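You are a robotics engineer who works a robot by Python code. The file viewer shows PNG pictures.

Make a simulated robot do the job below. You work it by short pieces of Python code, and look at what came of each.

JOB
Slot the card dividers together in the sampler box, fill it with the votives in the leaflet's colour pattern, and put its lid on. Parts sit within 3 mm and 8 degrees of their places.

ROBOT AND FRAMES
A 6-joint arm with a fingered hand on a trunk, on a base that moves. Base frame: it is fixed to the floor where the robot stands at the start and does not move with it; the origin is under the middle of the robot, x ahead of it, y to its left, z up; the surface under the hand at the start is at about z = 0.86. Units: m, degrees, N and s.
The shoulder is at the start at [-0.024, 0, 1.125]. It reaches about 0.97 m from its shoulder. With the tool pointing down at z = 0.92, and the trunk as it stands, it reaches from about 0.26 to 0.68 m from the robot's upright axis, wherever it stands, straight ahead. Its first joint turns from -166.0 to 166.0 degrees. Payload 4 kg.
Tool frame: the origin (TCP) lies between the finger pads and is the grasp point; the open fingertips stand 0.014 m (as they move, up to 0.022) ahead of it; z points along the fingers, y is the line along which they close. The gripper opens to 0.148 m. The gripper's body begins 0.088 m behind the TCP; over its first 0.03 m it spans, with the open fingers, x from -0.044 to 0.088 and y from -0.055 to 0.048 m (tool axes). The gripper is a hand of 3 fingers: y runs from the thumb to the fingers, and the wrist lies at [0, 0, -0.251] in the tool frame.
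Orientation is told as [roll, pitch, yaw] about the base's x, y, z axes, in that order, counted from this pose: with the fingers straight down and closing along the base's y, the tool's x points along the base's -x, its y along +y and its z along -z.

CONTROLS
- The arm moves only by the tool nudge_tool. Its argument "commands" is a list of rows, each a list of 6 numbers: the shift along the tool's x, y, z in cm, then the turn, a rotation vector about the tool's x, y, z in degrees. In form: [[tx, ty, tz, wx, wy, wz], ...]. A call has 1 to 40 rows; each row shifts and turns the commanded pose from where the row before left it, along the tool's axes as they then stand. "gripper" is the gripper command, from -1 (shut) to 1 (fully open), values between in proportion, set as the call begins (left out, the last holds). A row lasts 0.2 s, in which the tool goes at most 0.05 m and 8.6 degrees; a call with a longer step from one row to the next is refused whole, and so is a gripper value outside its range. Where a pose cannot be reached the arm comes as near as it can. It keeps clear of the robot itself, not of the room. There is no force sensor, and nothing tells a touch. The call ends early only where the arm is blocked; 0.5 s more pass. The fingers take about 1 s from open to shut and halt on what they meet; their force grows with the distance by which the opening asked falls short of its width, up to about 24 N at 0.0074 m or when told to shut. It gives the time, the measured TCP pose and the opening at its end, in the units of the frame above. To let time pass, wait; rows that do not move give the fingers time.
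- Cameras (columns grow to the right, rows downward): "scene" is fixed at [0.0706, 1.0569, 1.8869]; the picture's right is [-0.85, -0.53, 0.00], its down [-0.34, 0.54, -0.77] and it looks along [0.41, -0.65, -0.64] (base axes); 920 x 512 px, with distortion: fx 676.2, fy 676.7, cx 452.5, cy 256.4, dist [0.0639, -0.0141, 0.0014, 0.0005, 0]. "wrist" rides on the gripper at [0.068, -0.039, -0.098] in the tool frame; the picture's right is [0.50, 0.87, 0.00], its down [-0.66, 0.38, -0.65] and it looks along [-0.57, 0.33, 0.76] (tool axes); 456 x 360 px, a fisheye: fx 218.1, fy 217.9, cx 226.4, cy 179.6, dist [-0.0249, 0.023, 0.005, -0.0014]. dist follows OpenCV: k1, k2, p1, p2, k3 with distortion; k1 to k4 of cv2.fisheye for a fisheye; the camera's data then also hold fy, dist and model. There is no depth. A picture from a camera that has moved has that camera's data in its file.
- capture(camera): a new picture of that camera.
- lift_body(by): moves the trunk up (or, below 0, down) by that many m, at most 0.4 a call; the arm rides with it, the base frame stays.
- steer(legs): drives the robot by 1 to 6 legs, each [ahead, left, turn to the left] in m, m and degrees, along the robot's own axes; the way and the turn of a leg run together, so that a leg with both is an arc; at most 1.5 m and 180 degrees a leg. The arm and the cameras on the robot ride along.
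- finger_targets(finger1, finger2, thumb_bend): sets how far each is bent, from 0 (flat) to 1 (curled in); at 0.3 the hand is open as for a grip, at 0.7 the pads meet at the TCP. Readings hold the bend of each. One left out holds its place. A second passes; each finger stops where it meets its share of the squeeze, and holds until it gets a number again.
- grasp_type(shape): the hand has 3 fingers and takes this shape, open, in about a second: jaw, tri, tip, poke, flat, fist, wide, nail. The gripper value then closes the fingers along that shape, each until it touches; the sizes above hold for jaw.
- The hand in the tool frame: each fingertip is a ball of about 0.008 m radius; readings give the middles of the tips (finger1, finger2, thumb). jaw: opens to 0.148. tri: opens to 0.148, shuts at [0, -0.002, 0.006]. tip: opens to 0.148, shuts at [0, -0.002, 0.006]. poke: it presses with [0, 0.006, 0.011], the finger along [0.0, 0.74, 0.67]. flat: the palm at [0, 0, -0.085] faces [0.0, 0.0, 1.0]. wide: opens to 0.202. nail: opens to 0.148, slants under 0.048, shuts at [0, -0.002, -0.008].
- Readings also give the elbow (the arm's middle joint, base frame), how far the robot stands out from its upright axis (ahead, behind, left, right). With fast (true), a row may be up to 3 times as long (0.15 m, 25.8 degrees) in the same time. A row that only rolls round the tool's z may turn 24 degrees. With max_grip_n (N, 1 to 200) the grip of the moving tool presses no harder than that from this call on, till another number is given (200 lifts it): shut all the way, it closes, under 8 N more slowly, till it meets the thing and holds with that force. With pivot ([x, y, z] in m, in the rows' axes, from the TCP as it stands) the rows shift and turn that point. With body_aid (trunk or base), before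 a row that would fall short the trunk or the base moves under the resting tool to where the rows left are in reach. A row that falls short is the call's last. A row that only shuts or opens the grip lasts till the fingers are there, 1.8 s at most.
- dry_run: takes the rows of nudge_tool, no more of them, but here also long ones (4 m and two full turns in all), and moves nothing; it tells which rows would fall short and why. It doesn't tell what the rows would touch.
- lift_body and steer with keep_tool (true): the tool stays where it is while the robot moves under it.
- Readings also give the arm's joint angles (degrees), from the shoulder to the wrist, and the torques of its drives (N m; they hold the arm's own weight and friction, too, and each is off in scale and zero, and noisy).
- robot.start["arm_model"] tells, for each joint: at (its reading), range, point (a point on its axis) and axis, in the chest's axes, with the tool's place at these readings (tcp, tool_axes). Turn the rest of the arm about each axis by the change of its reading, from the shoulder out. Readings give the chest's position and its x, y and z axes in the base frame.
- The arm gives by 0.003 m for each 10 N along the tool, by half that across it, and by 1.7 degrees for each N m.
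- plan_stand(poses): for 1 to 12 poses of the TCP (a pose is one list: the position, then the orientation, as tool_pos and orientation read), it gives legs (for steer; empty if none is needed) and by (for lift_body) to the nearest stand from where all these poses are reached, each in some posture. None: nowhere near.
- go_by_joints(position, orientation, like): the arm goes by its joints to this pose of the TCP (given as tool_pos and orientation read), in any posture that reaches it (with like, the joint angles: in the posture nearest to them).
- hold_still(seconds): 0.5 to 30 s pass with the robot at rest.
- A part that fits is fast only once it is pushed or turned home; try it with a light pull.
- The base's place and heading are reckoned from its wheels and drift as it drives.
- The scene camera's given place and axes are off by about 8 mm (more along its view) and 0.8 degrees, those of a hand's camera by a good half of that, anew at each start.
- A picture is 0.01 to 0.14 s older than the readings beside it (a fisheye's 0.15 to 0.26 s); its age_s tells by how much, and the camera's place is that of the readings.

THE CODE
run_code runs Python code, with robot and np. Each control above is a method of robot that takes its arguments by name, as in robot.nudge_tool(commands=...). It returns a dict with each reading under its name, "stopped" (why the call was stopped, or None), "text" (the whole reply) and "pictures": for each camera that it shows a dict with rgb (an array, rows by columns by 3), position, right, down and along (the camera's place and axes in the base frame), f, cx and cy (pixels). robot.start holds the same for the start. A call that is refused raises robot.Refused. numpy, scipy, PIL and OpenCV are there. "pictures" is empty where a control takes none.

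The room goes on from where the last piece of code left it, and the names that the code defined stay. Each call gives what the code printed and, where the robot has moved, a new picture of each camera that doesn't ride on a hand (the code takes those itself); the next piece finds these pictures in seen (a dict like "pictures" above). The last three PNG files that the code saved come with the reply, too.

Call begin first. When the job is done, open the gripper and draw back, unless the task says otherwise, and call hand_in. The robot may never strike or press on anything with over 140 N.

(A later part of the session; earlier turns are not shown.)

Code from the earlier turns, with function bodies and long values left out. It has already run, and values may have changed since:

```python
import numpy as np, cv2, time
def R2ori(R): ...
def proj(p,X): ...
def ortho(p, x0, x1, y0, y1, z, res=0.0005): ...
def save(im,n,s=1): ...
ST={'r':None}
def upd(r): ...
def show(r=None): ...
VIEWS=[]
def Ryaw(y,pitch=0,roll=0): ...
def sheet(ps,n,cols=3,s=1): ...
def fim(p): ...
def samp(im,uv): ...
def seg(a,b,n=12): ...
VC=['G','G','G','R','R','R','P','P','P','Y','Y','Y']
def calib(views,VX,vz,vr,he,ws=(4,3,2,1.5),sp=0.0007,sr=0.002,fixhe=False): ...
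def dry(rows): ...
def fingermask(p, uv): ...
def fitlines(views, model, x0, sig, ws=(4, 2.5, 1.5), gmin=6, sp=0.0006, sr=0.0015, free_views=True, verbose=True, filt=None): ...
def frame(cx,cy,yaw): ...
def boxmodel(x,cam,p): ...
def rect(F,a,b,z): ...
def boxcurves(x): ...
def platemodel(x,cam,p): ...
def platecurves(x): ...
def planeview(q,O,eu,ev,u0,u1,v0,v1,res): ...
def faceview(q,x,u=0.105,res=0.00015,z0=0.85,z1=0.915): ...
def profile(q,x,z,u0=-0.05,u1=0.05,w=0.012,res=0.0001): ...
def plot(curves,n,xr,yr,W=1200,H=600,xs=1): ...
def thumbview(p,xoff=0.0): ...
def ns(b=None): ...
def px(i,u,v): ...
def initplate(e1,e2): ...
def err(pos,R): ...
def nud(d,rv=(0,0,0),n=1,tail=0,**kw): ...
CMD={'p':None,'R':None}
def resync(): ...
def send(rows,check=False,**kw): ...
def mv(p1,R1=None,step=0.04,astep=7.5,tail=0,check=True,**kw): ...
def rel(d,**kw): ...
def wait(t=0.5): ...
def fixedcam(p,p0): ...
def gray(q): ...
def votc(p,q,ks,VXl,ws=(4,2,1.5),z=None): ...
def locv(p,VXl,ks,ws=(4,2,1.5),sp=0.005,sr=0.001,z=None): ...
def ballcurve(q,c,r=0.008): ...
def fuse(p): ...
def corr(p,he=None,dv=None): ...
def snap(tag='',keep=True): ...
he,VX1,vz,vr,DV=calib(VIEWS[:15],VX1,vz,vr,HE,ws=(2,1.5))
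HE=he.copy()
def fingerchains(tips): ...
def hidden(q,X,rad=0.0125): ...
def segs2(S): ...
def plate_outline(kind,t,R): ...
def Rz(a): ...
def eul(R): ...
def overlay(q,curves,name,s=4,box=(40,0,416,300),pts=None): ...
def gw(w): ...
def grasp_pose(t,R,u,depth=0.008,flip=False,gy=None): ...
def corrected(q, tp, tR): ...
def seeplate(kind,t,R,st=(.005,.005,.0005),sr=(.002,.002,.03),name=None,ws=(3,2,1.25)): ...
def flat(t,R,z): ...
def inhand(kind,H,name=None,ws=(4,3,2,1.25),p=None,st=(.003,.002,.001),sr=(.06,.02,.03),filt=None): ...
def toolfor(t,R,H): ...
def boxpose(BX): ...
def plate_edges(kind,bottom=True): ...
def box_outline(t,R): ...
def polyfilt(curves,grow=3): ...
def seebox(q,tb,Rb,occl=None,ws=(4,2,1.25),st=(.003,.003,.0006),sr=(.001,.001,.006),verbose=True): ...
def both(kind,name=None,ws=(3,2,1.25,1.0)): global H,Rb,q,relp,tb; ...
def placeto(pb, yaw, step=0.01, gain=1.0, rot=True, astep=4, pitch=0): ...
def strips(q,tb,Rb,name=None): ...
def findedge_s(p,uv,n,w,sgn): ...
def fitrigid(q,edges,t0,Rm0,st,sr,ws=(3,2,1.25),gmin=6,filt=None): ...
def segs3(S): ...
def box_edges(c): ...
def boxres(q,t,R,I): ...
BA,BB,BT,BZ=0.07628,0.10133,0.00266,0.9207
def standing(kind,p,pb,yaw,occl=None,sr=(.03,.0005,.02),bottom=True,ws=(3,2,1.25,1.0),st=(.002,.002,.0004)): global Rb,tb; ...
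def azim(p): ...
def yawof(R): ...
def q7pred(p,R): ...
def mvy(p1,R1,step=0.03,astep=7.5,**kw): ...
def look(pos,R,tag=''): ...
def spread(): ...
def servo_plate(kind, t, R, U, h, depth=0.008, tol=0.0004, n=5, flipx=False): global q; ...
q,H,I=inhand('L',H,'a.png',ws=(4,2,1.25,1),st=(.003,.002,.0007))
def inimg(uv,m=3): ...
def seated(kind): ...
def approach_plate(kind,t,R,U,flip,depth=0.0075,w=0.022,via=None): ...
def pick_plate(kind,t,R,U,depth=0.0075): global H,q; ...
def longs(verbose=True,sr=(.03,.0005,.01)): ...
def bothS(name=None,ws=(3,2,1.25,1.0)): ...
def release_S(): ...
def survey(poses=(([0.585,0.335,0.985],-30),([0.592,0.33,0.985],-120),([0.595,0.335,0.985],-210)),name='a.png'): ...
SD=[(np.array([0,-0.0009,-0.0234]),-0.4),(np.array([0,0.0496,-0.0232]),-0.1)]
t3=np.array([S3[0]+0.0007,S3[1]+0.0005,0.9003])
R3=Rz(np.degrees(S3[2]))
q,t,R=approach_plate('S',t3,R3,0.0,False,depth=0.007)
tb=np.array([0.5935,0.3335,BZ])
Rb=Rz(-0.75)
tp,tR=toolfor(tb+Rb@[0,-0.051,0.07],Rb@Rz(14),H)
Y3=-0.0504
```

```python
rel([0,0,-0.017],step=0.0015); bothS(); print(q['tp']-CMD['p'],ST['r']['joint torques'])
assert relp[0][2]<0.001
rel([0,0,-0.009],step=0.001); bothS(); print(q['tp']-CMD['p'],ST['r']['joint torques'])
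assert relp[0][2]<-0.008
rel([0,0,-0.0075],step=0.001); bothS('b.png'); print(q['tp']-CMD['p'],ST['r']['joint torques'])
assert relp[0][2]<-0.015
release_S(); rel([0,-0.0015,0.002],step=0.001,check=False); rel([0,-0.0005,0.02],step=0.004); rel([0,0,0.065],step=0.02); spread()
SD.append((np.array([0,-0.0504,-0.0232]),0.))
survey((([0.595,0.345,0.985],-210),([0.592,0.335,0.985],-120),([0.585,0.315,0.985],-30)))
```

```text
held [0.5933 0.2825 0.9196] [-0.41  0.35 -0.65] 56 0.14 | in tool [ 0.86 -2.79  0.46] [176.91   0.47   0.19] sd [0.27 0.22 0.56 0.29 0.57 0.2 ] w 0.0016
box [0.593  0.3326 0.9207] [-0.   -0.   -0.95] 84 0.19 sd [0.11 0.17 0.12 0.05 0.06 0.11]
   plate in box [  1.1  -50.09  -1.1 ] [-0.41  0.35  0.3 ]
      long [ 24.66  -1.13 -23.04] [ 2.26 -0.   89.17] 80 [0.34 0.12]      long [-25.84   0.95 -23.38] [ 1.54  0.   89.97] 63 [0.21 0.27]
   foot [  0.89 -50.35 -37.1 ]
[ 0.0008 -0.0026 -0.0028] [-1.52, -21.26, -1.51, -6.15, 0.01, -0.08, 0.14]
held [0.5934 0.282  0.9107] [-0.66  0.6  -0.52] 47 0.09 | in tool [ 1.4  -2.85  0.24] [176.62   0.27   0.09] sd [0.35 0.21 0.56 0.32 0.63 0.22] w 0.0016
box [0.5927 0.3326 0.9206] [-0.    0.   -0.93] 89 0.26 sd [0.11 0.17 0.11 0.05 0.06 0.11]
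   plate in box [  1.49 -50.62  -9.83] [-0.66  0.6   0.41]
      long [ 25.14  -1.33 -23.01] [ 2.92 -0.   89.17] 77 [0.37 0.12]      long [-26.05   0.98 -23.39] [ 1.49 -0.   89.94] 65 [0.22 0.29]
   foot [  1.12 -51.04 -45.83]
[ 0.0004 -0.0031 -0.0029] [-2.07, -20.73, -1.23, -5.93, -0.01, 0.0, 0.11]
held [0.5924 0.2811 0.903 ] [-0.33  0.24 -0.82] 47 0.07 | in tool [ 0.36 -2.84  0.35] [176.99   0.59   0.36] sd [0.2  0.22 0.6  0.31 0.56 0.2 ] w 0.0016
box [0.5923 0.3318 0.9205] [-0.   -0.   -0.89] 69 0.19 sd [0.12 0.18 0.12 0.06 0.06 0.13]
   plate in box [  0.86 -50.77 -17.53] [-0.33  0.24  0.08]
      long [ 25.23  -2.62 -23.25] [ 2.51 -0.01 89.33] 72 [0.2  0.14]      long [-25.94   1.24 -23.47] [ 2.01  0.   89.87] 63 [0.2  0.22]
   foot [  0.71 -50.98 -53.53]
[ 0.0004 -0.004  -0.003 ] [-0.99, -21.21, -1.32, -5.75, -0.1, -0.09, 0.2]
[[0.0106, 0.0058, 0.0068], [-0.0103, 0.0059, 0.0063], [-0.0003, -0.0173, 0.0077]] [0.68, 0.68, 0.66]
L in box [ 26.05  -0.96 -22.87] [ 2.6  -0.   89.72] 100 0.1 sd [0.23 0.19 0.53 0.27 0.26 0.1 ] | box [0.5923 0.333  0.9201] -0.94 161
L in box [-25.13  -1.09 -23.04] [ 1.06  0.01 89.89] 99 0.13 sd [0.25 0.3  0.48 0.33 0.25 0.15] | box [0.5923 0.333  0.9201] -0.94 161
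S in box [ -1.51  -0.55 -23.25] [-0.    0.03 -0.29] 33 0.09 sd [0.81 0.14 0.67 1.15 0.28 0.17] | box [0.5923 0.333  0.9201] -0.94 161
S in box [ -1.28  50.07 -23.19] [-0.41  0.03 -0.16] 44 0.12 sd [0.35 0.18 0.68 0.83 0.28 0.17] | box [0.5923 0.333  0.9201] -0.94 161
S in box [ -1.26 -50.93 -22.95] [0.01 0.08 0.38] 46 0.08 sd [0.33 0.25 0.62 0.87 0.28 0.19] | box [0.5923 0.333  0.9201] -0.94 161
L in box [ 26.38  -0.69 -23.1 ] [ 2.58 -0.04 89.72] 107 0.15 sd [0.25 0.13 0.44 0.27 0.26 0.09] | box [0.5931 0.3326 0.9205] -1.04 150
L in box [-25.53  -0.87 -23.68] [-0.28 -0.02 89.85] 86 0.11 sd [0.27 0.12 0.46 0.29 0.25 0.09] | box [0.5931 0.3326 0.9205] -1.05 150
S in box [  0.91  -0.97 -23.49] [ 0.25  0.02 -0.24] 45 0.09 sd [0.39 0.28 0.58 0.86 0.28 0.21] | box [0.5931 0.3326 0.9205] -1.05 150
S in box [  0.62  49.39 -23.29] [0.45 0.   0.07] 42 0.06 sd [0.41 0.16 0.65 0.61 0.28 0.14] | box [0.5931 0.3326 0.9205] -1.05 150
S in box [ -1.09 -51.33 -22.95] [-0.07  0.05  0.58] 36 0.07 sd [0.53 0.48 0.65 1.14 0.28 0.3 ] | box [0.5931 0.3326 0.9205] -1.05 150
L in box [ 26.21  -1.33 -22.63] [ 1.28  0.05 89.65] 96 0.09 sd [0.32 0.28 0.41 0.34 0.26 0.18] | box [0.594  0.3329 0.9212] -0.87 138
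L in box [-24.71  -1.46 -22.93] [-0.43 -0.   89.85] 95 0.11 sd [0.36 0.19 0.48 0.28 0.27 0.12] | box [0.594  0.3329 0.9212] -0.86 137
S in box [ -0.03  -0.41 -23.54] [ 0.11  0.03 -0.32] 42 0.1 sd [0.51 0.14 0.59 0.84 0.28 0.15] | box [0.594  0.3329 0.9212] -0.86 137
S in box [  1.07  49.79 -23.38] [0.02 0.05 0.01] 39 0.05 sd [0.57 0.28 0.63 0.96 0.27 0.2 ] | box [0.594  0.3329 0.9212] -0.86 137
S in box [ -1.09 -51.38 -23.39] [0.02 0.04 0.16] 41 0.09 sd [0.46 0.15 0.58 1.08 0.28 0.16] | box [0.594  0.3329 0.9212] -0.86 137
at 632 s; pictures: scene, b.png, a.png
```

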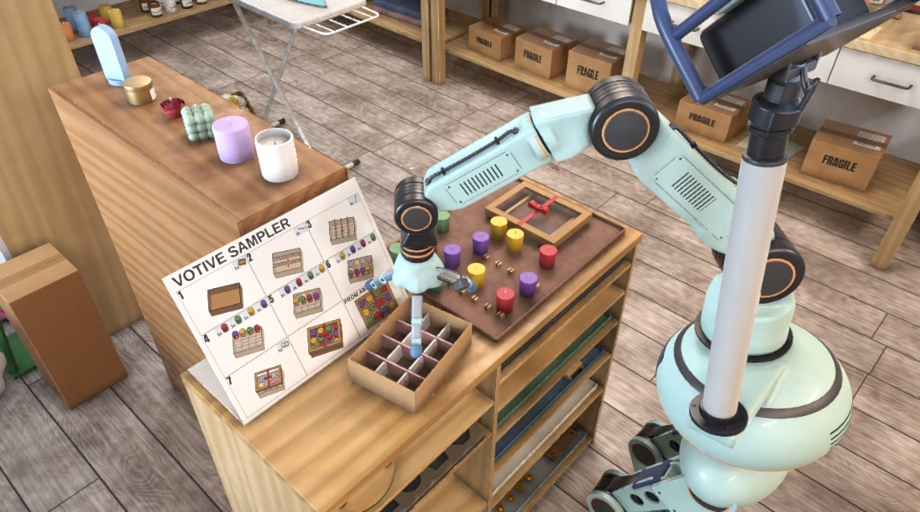

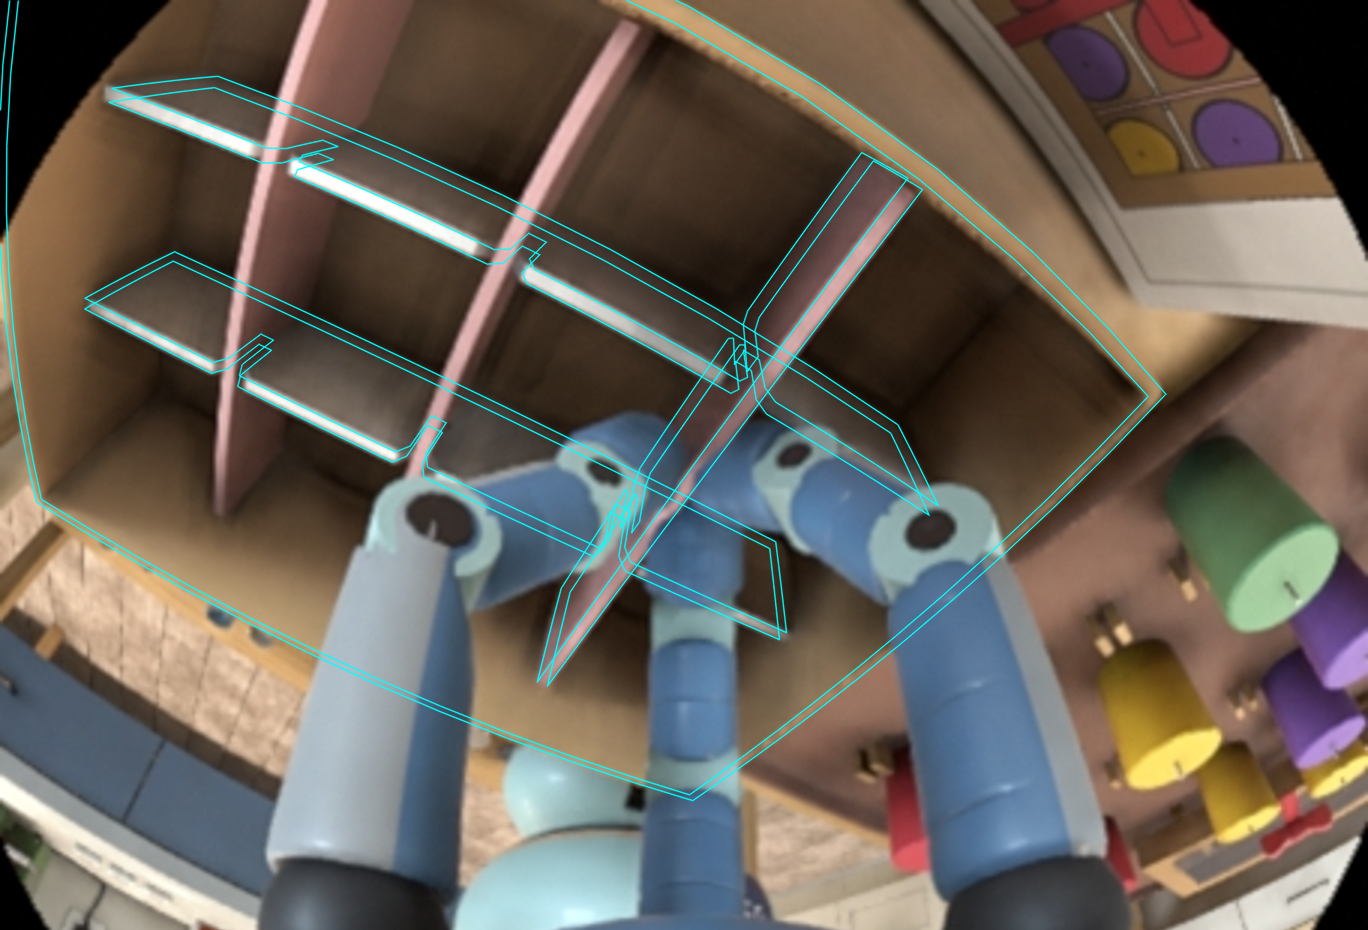

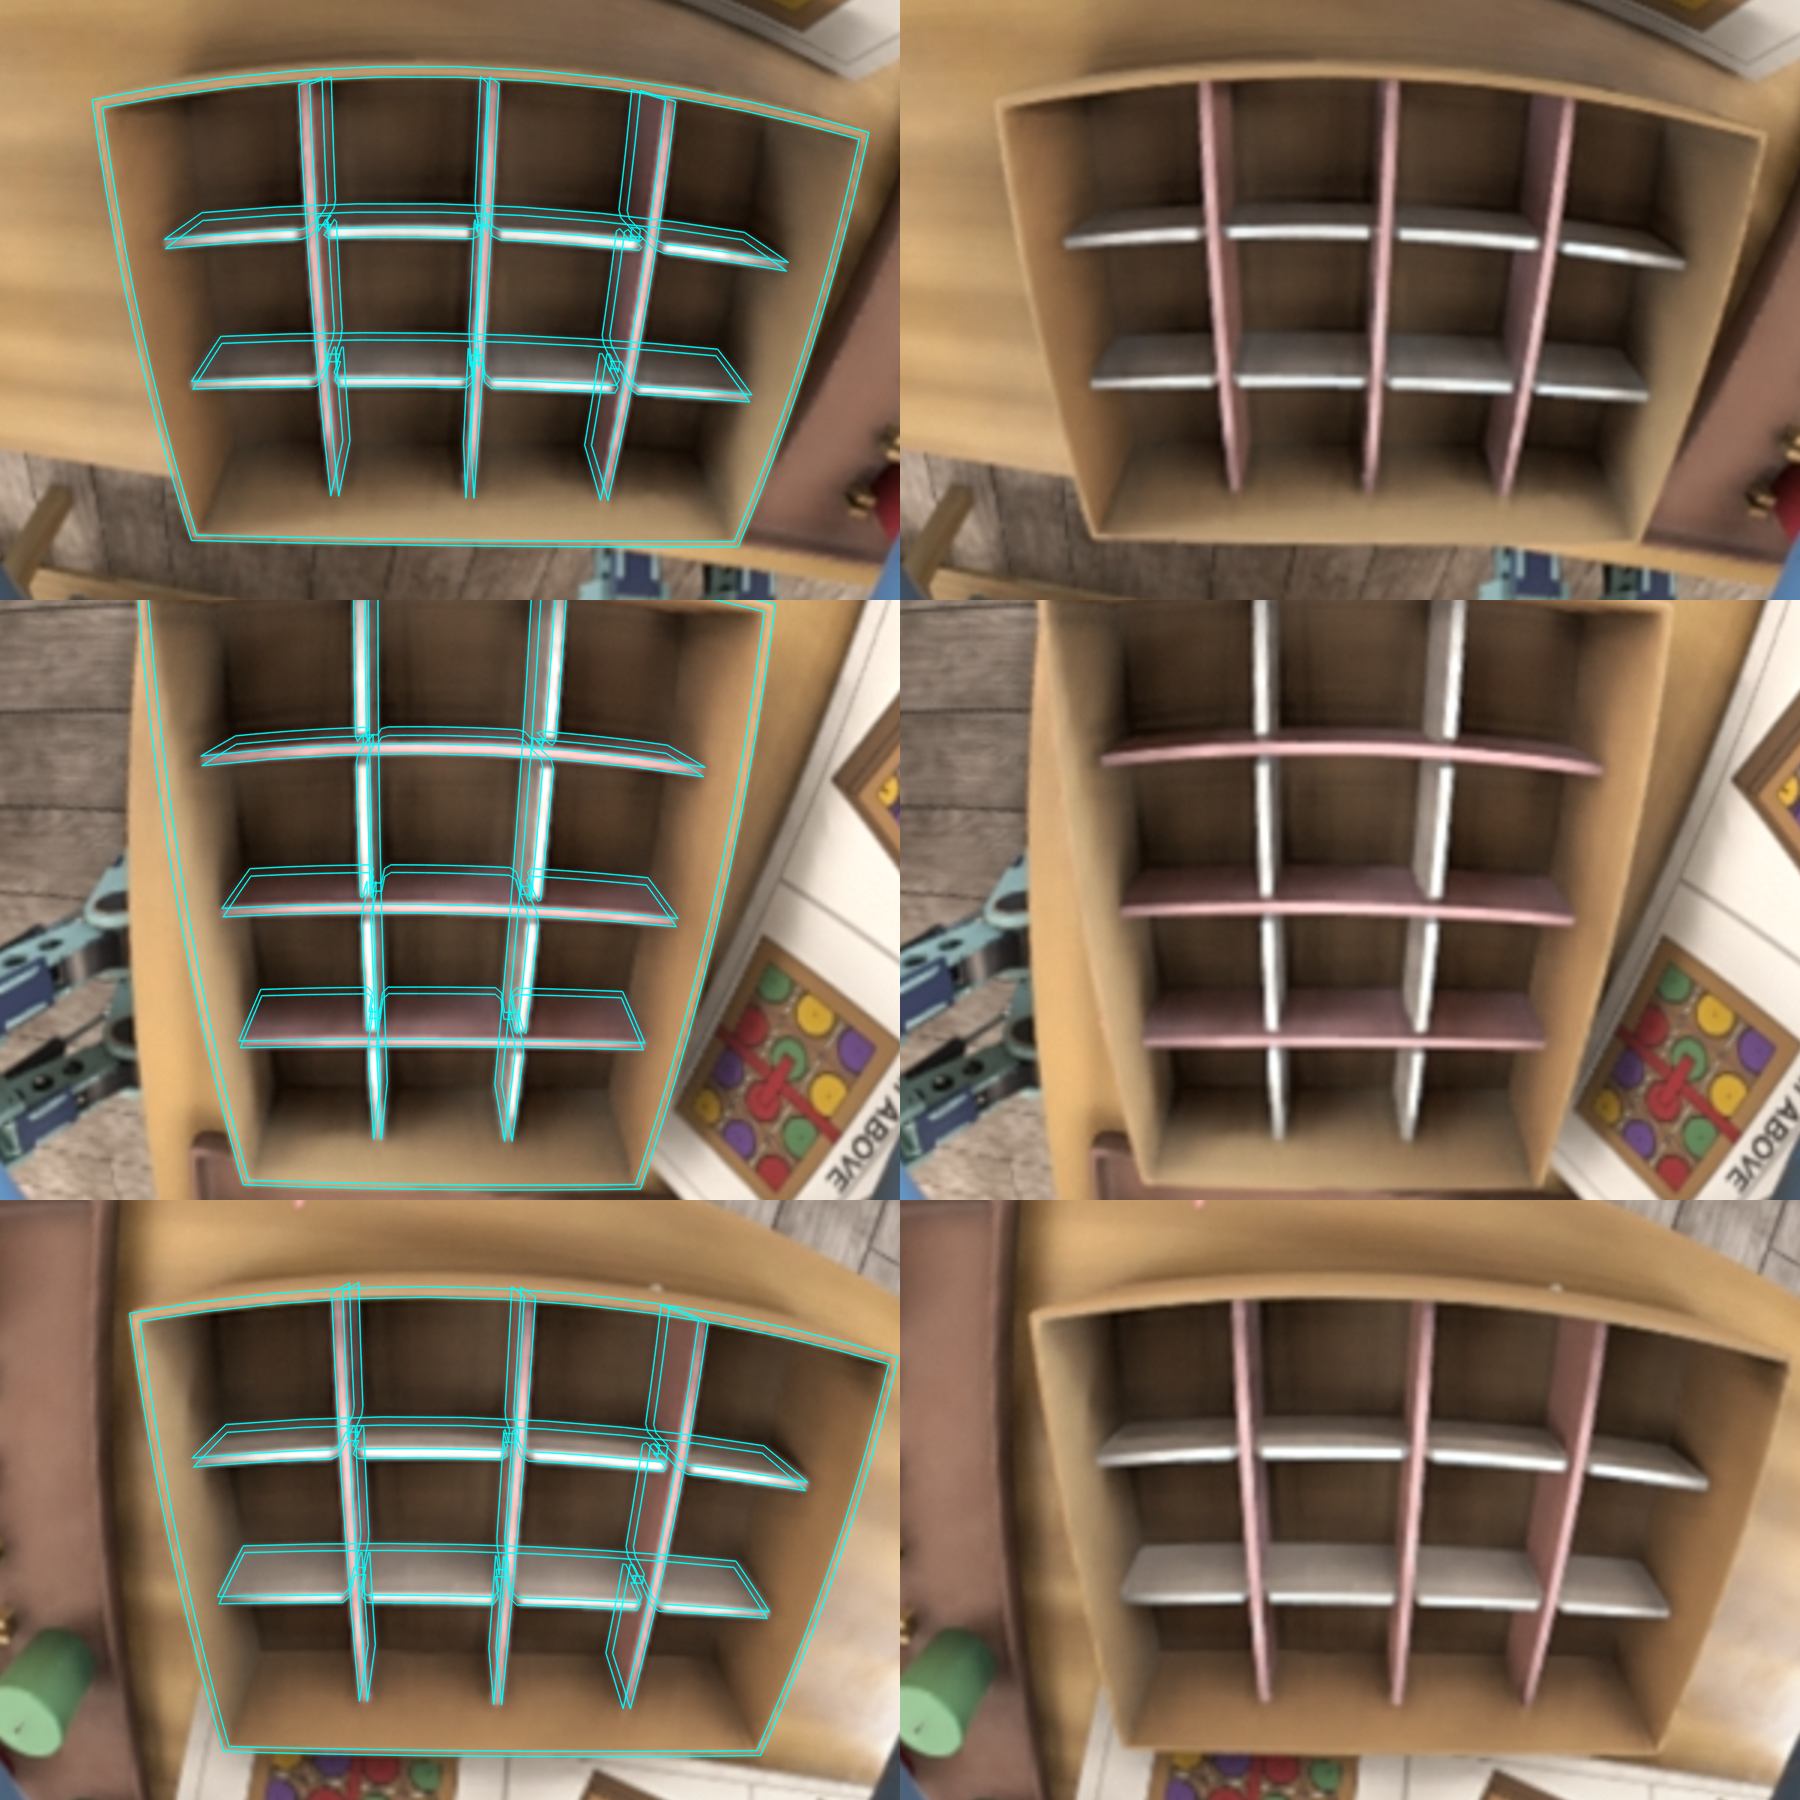

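```python
LD=[(np.array([0.0262,-0.001,-0.0231]),89.7),(np.array([-0.0251,-0.0011,-0.0232]),89.87)]; SD=[(np.array([0,-0.0006,-0.0233]),-0.3),(np.array([0,0.0497,-0.0233]),0.),(np.array([0,-0.0512,-0.0232]),0.3)]
mvy([0.52,0.05,1.06],Ryaw(-41))
upd(robot.steer(legs=[[0,0.135,0]])); print(ns()); wait(); resync(); show()
n0=len(VIEWS)
for pos,yaw in (([0.55,0.04,1.03],-41),([0.62,0.02,1.01],-131),([0.64,0.03,1.01],-221),([0.70,0.03,1.0],-41),([0.60,0.0,1.01],49)):
    look(np.array(pos),Ryaw(yaw),'D')
he_,VX2,vz_,vr_,DV=calib(VIEWS[n0:],VX1,vz,vr,HE,ws=(5,3,2,1.5),fixhe=True); print((VX2-VX1)*1000)
lib9=r'''
VR,VRB,VH=0.0197,0.0197,0.0475
def vot_edges(c):
    # origin: middle of the top face, z up
    a=np.linspace(0,2*np.pi,48,endpoint=False); P=[np.c_[VR*np.cos(a),VR*np.sin(a),0*a]]; T=[np.c_[-np.sin(a),np.cos(a),0*a]]
    az=np.arctan2(c[1],c[0]); D=np.hypot(c[0],c[1])
    if D>VR*1.5:
        h=np.arccos(VR/D); b=az+np.linspace(-h+0.15,h-0.15,18); P.append(np.c_[VRB*np.cos(b),VRB*np.sin(b),0*b-VH]); T.append(np.c_[-np.sin(b),np.cos(b),0*b])
        for s in (1,-1):
            z=np.linspace(-0.006,-VH+0.005,10); r=VR+(VRB-VR)*(-z/VH); P.append(np.c_[r*np.cos(az+s*h),r*np.sin(az+s*h),z]); T.append(np.tile([0,0,1.],(10,1)))
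    return np.vstack(P),np.vstack(T)
def vot_outline(t,R):
    a=np.linspace(0,2*np.pi,49); return [np.c_[r*np.cos(a),r*np.sin(a),0*a+z]@R.T+t for r,z in ((VR,0),(VRB,-VH))]
'''
open('lib9.py','w').write(lib9); exec(lib9)
ims=[]
for i,k in ((45,5),(47,5),(VIEWS.index([p for p in VIEWS if p['tag']=='S'][0]) if False else [j for j,p in enumerate(VIEWS) if p['tag']=='S'][0],4)):
    q_=corr(VIEWS[i]); c=votc(VIEWS[i],q_,[k],VX1)[0]; t_=np.r_[c,vz]; u=proj(q_,t_)[0].astype(int); x0=np.clip(u[0]-80,0,296); y0=np.clip(u[1]-70,0,220)
    ims.append(overlay(q_,vot_outline(t_,np.eye(3)),None,s=4,box=(x0,y0,x0+150,y0+130)))
sheet(ims,'a.png',3)
```

```text
(np.float64(0.09638239029190715), np.float64(0.16914205521282544), -11.1)
t 637.4 pos [0.5467, 0.1778, 1.0584] ori [-0.1, -0.1, -40.9] w 0.1797 bend [0.0, 0.0, 0.01] q [-15.4, 8.5, 0.0, 108.9, -2.6, 55.4, -43.7]
5 1660 0.5327777001939289 [-0.9237  0.4522 -1.6997] [-0.394  -0.2455 -0.0023] [0.9127 0.0195]
3 1665 0.508390378087974 [-0.9237  0.4522 -1.6997] [-0.394  -0.2455 -0.0023] [0.9127 0.0196]
2 1660 0.4866423544974579 [-0.9237  0.4522 -1.6997] [-0.394  -0.2455 -0.0023] [0.9127 0.0196]
1.5 1655 0.47379651868314904 [-0.9237  0.4522 -1.6997] [-0.394  -0.2455 -0.0023] [0.9127 0.0196]
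[[ 0.3755 -1.664 ]
 [-0.151  -0.2528]
 [ 1.4565 -1.0365]
 [ 0.3674 -1.0354]
 [ 2.2263 -0.2049]
 [ 1.4686  0.8522]
 [ 0.8025 -0.5324]
 [ 0.7198 -0.0433]
 [ 1.919   0.2577]
 [ 1.5488 -0.3445]
 [ 0.8724  0.6632]
 [ 0.395   0.545 ]]
at 656 s; pictures: scene, a.png
```

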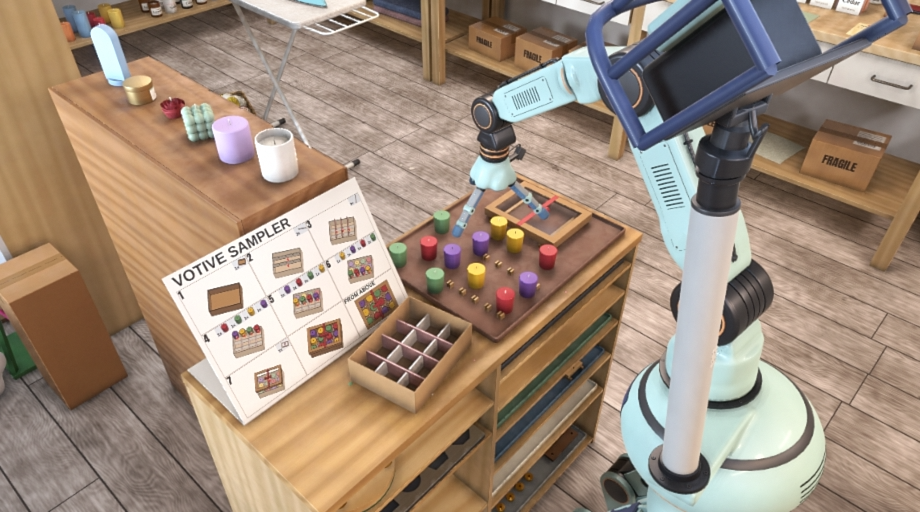

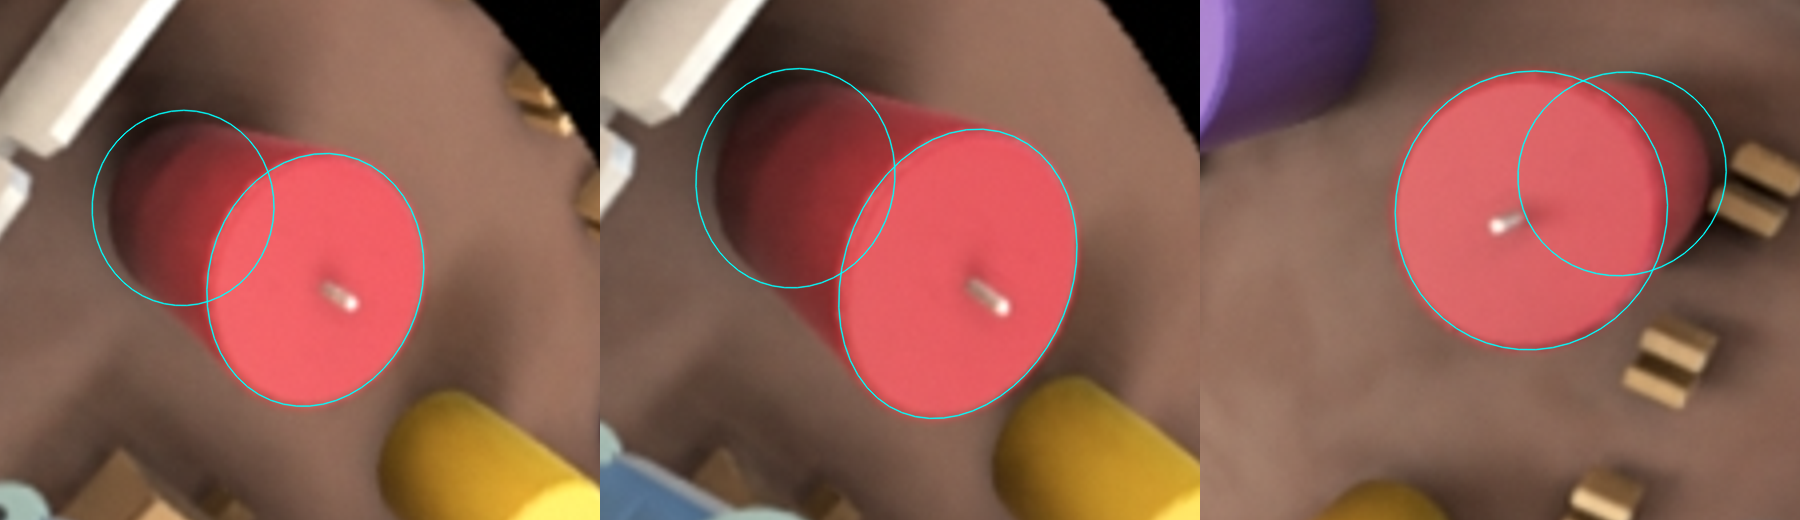

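```python
iS=[j for j,p in enumerate(VIEWS) if p['tag']=='S']
cases=[(45,5),(47,5),(iS[0],4),(iS[0],9)]
for vr_,vrb_,vh_ in ((0.0197,0.017,0.048),(0.020,0.017,0.048),(0.020,0.0165,0.048),(0.020,0.0175,0.048),(0.020,0.017,0.046),(0.020,0.017,0.050),(0.0203,0.017,0.048)):
    VR,VRB,VH=vr_,vrb_,vh_; out=[]
    for i,k in cases:
        q_=corr(VIEWS[i]); c=votc(VIEWS[i],q_,[k],VX1)[0]
        t_,R_,I_=fitrigid(q_,vot_edges,np.r_[c,0.912],np.eye(3),[.003,.003,.003],[.0005,.0005,.001],ws=(3,2,1.25)); m=I_['P'][:,2]<-0.001
        out.append('z%.4f %.2f/%.2f'%(t_[2],np.abs(I_['d'][~m]).mean(),np.abs(I_['d'][m]).mean()))
    print(vr_,vrb_,vh_,out)
```

```text
0.0197 0.017 0.048 ['z0.9116 0.19/0.51', 'z0.9118 0.21/0.31', 'z0.9101 0.34/0.35', 'z0.9103 0.33/0.47']
0.02 0.017 0.048 ['z0.9100 0.19/0.29', 'z0.9105 0.21/0.41', 'z0.9091 0.38/0.32', 'z0.9096 0.31/0.51']
0.02 0.0165 0.048 ['z0.9104 0.19/0.39', 'z0.9107 0.19/0.36', 'z0.9099 0.45/0.36', 'z0.9096 0.28/0.52']
0.02 0.0175 0.048 ['z0.9099 0.19/0.50', 'z0.9105 0.20/0.43', 'z0.9082 0.35/0.34', 'z0.9096 0.29/0.58']
0.02 0.017 0.046 ['z0.9104 0.20/0.47', 'z0.9109 0.24/0.40', 'z0.9096 0.44/0.34', 'z0.9104 0.23/0.33']
0.02 0.017 0.05 ['z0.9100 0.19/0.44', 'z0.9106 0.21/0.35', 'z0.9085 0.37/0.35', 'z0.9112 0.16/0.39']
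0.0203 0.017 0.048 ['z0.9088 0.20/0.37', 'z0.9094 0.20/0.35', 'z0.9080 0.44/0.33', 'z0.9084 0.27/0.45']
at 656 s; pictures: none, as the robot has not moved
```

```python
VR,VRB,VH=0.0197,0.0167,0.048; VZ=0.912
def tiltof(R): return np.degrees(np.array([R[0,2],R[1,2]]))
def colfilt(col):
    def filt(q,X,e,n):
        a=samp(fim(q),e+2*n); b=samp(fim(q),e-2*n)
        def h(c):
            r,g,bl=c.T
            return {'R':(r>1.55*g)&(r>1.4*bl),'G':(g>1.04*r)&(g>1.1*bl),'Y':(g>1.5*bl)&(g>0.68*r),'P':(bl>1.2*g)&(r>1.1*g)}[col]
        return h(a)|h(b)
    return filt
def seevot(col,t,R=np.eye(3),st=(.004,.004,.0005),sr=(.0005,.0005,.0001),ws=(5,3,2,1.25),p=None,name=None,verbose=True,edges=None):
    if p is None: wait(); p=snap('V')
    q=corr(p); t,R,I=fitrigid(q,edges or vot_edges,np.array(t,float),R,st,sr,ws=ws,filt=colfilt(col))
    if verbose: print('vot',t,'tilt',tiltof(R).round(1),I['n'],round(I['mad'],2),'| in tool',(q['tR'].T@(t-q['tp'])*1000).round(2),'w',ST['r']['gripper_width'])
    if name: overlay(q,vot_outline(t,R),name,s=4,pts=I['e'],box=(110,50,350,250))
    return q,t,R,I
def hovervot(k,yaw,d=0.005,w=0.054):
    global q
    t=np.r_[VX2[k],VZ]; gR=Ryaw(yaw)
    send([[0]*6],max_grip_n=24); 
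    if ST['r']['shape']!='jaw': upd(robot.grasp_type(shape='jaw'))
    mvy(t+[0,0,0.085],gR,gripper=gw(w)); mv(t+[0,0,0.045],step=0.02); mv(t+[0,0,0.026],step=0.008)
    q,t,R,I=seevot(VC[k],t); e=t-q['tp']
    rel([e[0],e[1],-0.008],step=0.004,check=False); q,t,R,I=seevot(VC[k],[t[0],t[1],VZ],ws=(3,2,1.25)); e=t-q['tp']
    assert np.hypot(e[0],e[1])<0.004
    rel([0.6*e[0],0.6*e[1],e[2]+0.006-d],step=0.004,check=False); q,t,R,I=seevot(VC[k],[t[0],t[1],VZ],ws=(3,2,1.25))
    return t
t=hovervot(4,-75)
send([[0]*6]*8,gripper=-1,max_grip_n=6); q,t,R,I=seevot('R',t,st=(.002,.002,.001),sr=(.03,.03,.0001),ws=(3,2,1.25)); print(ST['r']['fingertips'],ST['r']['bend'])
rel([0,0,0.004],step=0.002); q,t,R,I=seevot('R',t+[0,0,0.004],R,st=(.002,.002,.001),sr=(.03,.03,.0001),ws=(3,2,1.25),name='a.png')
```

```text
vot [0.5015 0.1112 0.9115] tilt [0. 0.] 50 0.24 | in tool [ 1.83  1.26 26.39] w 0.0542
vot [0.5015 0.1122 0.912 ] tilt [ 0. -0.] 53 0.3 | in tool [ 0.67 -1.   17.65] w 0.0542
vot [0.5026 0.1114 0.9117] tilt [-0.  0.] 48 0.27 | in tool [-1.47  1.04  1.35] w 0.0542
vot [0.5035 0.1115 0.9107] tilt [0.  0.9] 35 0.15 | in tool [-1.5   1.96  2.29] w 0.0345
[[0.0226, 0.0128, 0.0048], [-0.0227, 0.0141, 0.0053], [-0.0003, -0.0241, 0.0062]] [0.61, 0.6, 0.61]
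vot [0.5045 0.1121 0.9142] tilt [-1.  -0.1] 35 0.21 | in tool [-1.56  1.81  2.43] w 0.0345
at 671 s; pictures: scene, a.png
```

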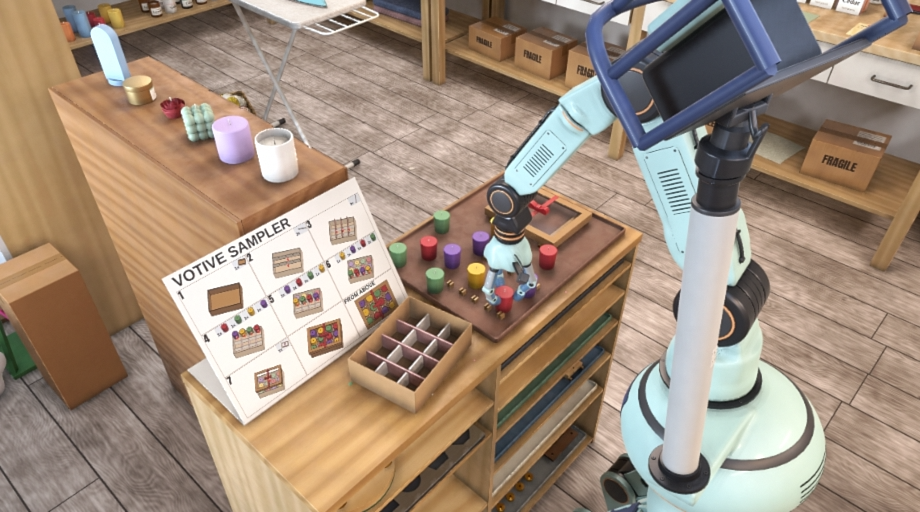

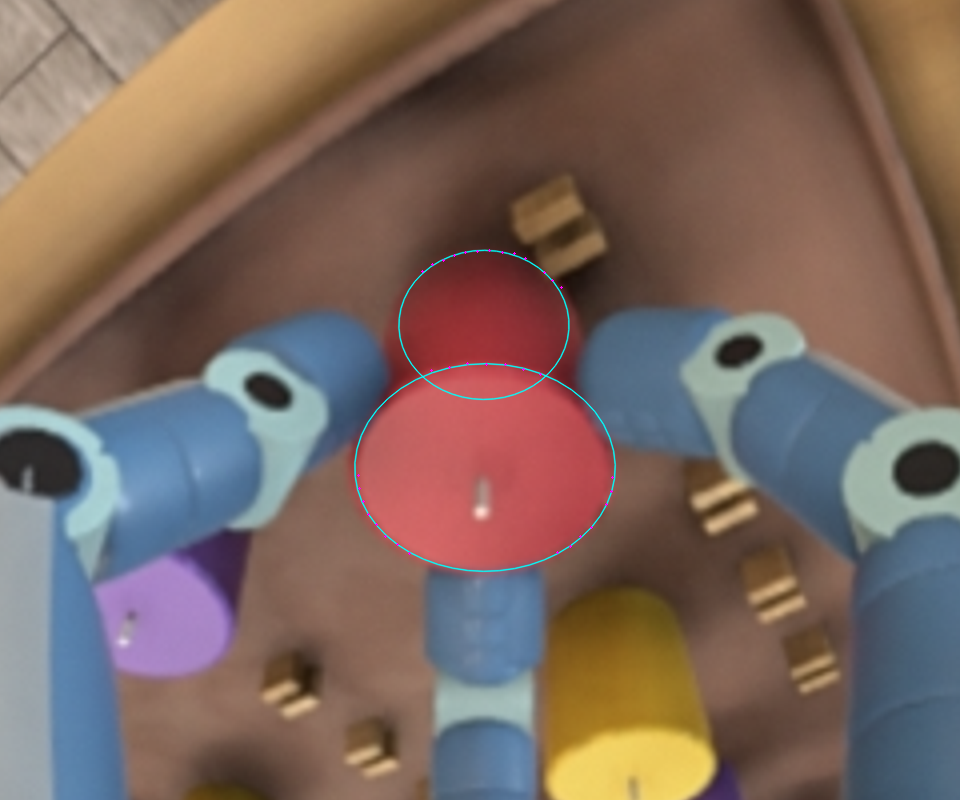

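```python
HID=[0.0125,0.008]
def hidden(q,X):
    P=np.vstack([np.linspace(c[i],c[i+1],8) for c in fingerchains(q['tips']) for i in range(3)])@q['tR'].T+q['tp']-q['position']
    D=X-q['position']; L=np.linalg.norm(D,axis=1); D=D/L[:,None]; s=D@P.T; d2=(P*P).sum(1)[None]-s*s
    return ((d2<HID[0]**2)&(s<L[:,None]+HID[1])&(s>0)).any(1)
HID[:]=[0.011,0.0]
kw=dict(st=(.003,.003,.002),sr=(.06,.06,.0001),ws=(4,2,1.25))
q,t,R,I=seevot('R',t,R,p=VIEWS[-1],**kw); ims=[overlay(q,vot_outline(t,R),None,s=3,pts=I['e'],box=(130,70,330,230))]
r=upd(robot.finger_targets(finger2=0.42)); print(r['fingertips'],r['bend'])
for k in range(3):
    q,t,R,I=seevot('R',t,R,**kw); print(ST['r']['fingertips']); ims.append(overlay(q,vot_outline(t,R),None,s=3,pts=I['e'],box=(130,70,330,230))); wait(1.0)
sheet(ims,'a.png',2)
```

```text
vot [0.5044 0.112  0.9143] tilt [-1.8 -0.8] 50 0.23 | in tool [-1.66  1.6   2.29] w 0.0345
[[0.015, 0.0074, 0.0025], [-0.0379, 0.0226, 0.0081], [-0.0002, -0.0183, 0.0026]] [0.66, 0.5, 0.62]
vot [0.5036 0.1132 0.9137] tilt [-2.6 -2. ] 7 0.12 | in tool [-0.22  1.21  3.19] w 0.015
[[0.015, 0.0074, 0.0025], [-0.0419, 0.0251, 0.0078], [-0.0002, -0.0183, 0.0026]]
vot [0.5035 0.1131 0.9136] tilt [-3.3 -2.5] 7 0.12 | in tool [-0.31  1.08  3.24] w 0.015
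[[0.015, 0.0074, 0.0025], [-0.0513, 0.0315, 0.0055], [-0.0002, -0.0183, 0.0026]]
vot [0.5039 0.1132 0.9135] tilt [-3.9 -3.6] 7 0.12 | in tool [-0.38  1.53  3.38] w 0.015
[[0.015, 0.0074, 0.0025], [-0.0513, 0.0315, 0.0055], [-0.0002, -0.0183, 0.0026]]
at 677 s; pictures: scene, a.png
```

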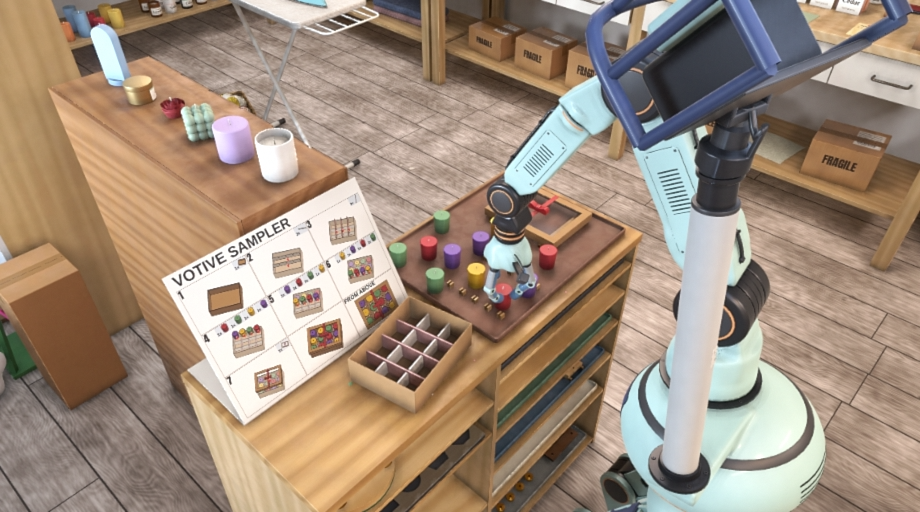

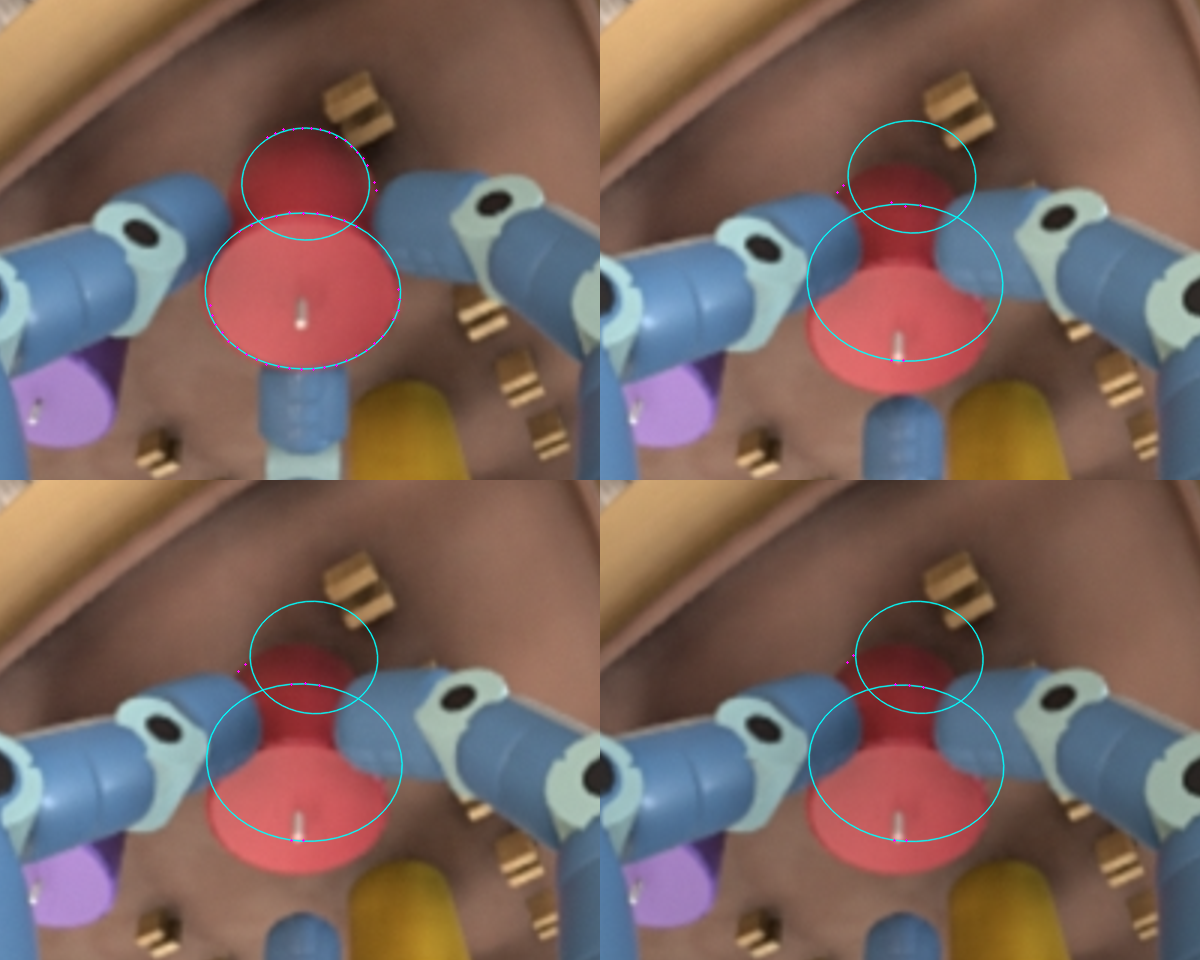

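```python
send([[0]*6]*5,gripper=gw(0.09),max_grip_n=24); rel([0,0,0.04],step=0.01)
tg=np.r_[VX2[4],VZ]+CMD['R']@np.array([-0.866,0.5,0])*0.014
q,t,R,I=seevot('R',tg,st=(.008,.008,.0005),ws=(8,5,3,2,1.25),name='a.png'); print((t[:2]-VX2[4])*1000); VX2[4]=t[:2]
```

```text
vot [0.5096 0.1037 0.9116] tilt [-0.  0.] 56 0.52 | in tool [-10.68   5.69  43.99] w 0.09
[ 7.4513 -7.0544]
at 680 s; pictures: scene, a.png
```

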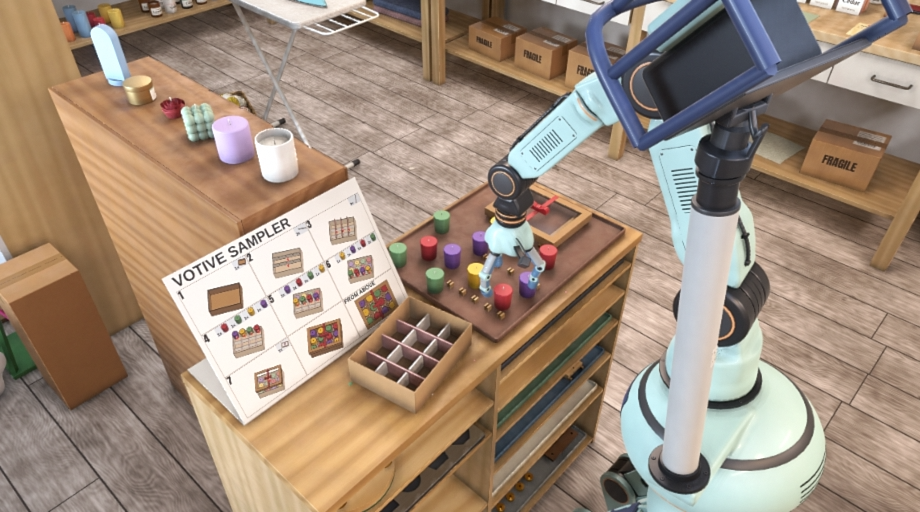

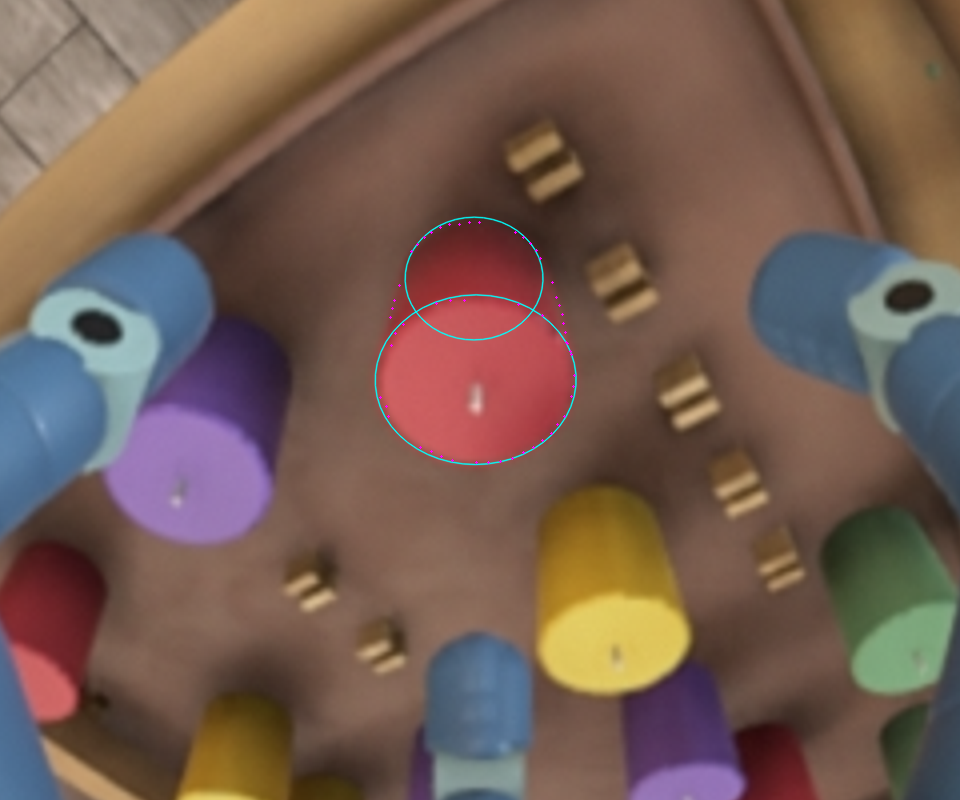

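```python
import inspect
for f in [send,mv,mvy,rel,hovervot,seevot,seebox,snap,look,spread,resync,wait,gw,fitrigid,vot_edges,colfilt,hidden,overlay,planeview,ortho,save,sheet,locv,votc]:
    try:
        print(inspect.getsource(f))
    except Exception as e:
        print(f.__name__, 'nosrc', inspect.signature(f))
show()
```

```text
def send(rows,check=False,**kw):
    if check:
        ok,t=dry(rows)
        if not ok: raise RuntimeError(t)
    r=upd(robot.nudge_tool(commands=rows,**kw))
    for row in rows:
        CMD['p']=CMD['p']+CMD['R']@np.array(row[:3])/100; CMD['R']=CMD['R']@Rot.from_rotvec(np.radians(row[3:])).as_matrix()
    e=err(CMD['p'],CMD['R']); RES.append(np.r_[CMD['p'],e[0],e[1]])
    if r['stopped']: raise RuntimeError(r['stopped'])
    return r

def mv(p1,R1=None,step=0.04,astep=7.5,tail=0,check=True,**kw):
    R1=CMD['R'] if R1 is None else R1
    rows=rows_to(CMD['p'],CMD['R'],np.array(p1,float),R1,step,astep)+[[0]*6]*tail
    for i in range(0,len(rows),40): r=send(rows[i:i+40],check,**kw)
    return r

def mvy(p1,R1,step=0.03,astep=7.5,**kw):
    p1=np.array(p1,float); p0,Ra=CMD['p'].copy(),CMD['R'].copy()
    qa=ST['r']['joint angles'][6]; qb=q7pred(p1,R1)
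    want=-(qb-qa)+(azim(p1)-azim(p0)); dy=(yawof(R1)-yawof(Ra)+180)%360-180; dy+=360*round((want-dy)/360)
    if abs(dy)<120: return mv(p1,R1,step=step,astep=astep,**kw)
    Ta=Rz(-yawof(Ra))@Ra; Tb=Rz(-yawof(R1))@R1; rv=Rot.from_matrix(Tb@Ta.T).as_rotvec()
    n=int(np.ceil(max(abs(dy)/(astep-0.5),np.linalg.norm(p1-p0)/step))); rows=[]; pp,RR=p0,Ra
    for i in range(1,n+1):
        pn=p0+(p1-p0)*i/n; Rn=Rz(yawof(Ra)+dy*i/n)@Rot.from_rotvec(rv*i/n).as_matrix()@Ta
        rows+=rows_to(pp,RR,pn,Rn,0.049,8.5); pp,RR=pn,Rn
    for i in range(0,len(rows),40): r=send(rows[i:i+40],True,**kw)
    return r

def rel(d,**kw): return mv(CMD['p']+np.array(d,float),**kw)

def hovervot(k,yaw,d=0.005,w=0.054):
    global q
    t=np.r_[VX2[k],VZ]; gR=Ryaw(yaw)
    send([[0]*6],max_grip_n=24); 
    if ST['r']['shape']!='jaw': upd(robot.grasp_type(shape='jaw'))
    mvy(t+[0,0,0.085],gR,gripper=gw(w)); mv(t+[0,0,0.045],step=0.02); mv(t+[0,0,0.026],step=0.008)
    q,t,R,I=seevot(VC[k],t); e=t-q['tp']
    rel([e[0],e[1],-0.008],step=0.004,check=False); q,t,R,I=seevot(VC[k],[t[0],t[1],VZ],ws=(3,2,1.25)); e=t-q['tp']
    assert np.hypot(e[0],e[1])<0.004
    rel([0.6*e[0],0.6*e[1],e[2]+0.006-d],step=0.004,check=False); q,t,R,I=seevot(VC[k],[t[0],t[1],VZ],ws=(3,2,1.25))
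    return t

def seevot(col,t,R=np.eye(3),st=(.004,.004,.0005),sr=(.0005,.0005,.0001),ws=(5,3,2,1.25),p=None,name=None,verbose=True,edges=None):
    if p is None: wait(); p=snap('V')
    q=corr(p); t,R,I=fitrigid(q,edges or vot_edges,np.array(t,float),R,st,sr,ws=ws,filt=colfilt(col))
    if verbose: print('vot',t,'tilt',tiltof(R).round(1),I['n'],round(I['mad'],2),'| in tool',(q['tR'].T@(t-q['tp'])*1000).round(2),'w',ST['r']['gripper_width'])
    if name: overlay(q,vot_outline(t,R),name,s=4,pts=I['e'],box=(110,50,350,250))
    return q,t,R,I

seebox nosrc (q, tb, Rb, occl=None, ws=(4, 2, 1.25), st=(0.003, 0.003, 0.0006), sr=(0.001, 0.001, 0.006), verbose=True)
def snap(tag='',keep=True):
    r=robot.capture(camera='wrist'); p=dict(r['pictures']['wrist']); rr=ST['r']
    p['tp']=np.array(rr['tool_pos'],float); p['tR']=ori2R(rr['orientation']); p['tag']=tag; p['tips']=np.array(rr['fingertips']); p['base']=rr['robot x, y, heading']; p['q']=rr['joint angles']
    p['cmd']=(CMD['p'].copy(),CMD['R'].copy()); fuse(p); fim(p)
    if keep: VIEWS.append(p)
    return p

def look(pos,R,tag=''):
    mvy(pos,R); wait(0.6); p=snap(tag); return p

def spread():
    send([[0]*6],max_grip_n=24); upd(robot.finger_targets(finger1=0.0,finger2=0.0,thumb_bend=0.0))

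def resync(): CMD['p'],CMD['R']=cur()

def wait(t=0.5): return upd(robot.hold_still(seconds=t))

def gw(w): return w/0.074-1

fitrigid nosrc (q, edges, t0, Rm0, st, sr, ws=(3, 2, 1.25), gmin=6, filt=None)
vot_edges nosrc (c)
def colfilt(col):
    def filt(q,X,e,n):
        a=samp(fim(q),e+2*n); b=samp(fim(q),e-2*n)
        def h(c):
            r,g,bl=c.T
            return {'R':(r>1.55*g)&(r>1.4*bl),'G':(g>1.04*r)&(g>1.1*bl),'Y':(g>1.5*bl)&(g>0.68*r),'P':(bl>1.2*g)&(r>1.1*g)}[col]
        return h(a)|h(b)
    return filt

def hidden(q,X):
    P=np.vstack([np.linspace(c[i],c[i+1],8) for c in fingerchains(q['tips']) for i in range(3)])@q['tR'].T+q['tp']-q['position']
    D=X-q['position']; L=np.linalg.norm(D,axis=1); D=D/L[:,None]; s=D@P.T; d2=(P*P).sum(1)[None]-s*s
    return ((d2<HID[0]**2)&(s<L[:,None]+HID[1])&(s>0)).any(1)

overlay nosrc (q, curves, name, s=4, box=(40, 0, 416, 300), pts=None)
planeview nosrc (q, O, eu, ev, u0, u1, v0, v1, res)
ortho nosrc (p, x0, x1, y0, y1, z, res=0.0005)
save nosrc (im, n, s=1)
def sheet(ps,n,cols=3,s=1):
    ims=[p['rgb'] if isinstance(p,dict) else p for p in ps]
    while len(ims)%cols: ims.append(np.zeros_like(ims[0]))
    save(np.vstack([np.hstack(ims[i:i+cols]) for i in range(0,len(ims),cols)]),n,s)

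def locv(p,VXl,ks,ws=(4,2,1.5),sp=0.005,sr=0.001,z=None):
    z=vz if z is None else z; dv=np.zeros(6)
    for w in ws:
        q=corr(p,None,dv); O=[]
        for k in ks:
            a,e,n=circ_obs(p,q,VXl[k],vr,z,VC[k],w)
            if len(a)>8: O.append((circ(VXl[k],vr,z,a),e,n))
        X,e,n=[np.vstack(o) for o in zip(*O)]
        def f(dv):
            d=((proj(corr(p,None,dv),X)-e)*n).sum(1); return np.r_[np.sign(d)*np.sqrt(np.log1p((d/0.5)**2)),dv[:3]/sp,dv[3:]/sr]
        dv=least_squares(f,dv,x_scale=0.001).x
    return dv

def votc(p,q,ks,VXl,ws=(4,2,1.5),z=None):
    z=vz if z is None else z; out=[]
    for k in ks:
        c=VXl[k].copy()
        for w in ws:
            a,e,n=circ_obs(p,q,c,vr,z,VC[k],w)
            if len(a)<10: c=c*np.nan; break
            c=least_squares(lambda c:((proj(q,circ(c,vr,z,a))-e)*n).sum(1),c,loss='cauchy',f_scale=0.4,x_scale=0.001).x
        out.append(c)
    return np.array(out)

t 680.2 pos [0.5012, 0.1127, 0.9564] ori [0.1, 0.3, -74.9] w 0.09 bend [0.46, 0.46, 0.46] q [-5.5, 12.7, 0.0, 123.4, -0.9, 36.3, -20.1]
at 680 s; pictures: none, as the robot has not moved
```

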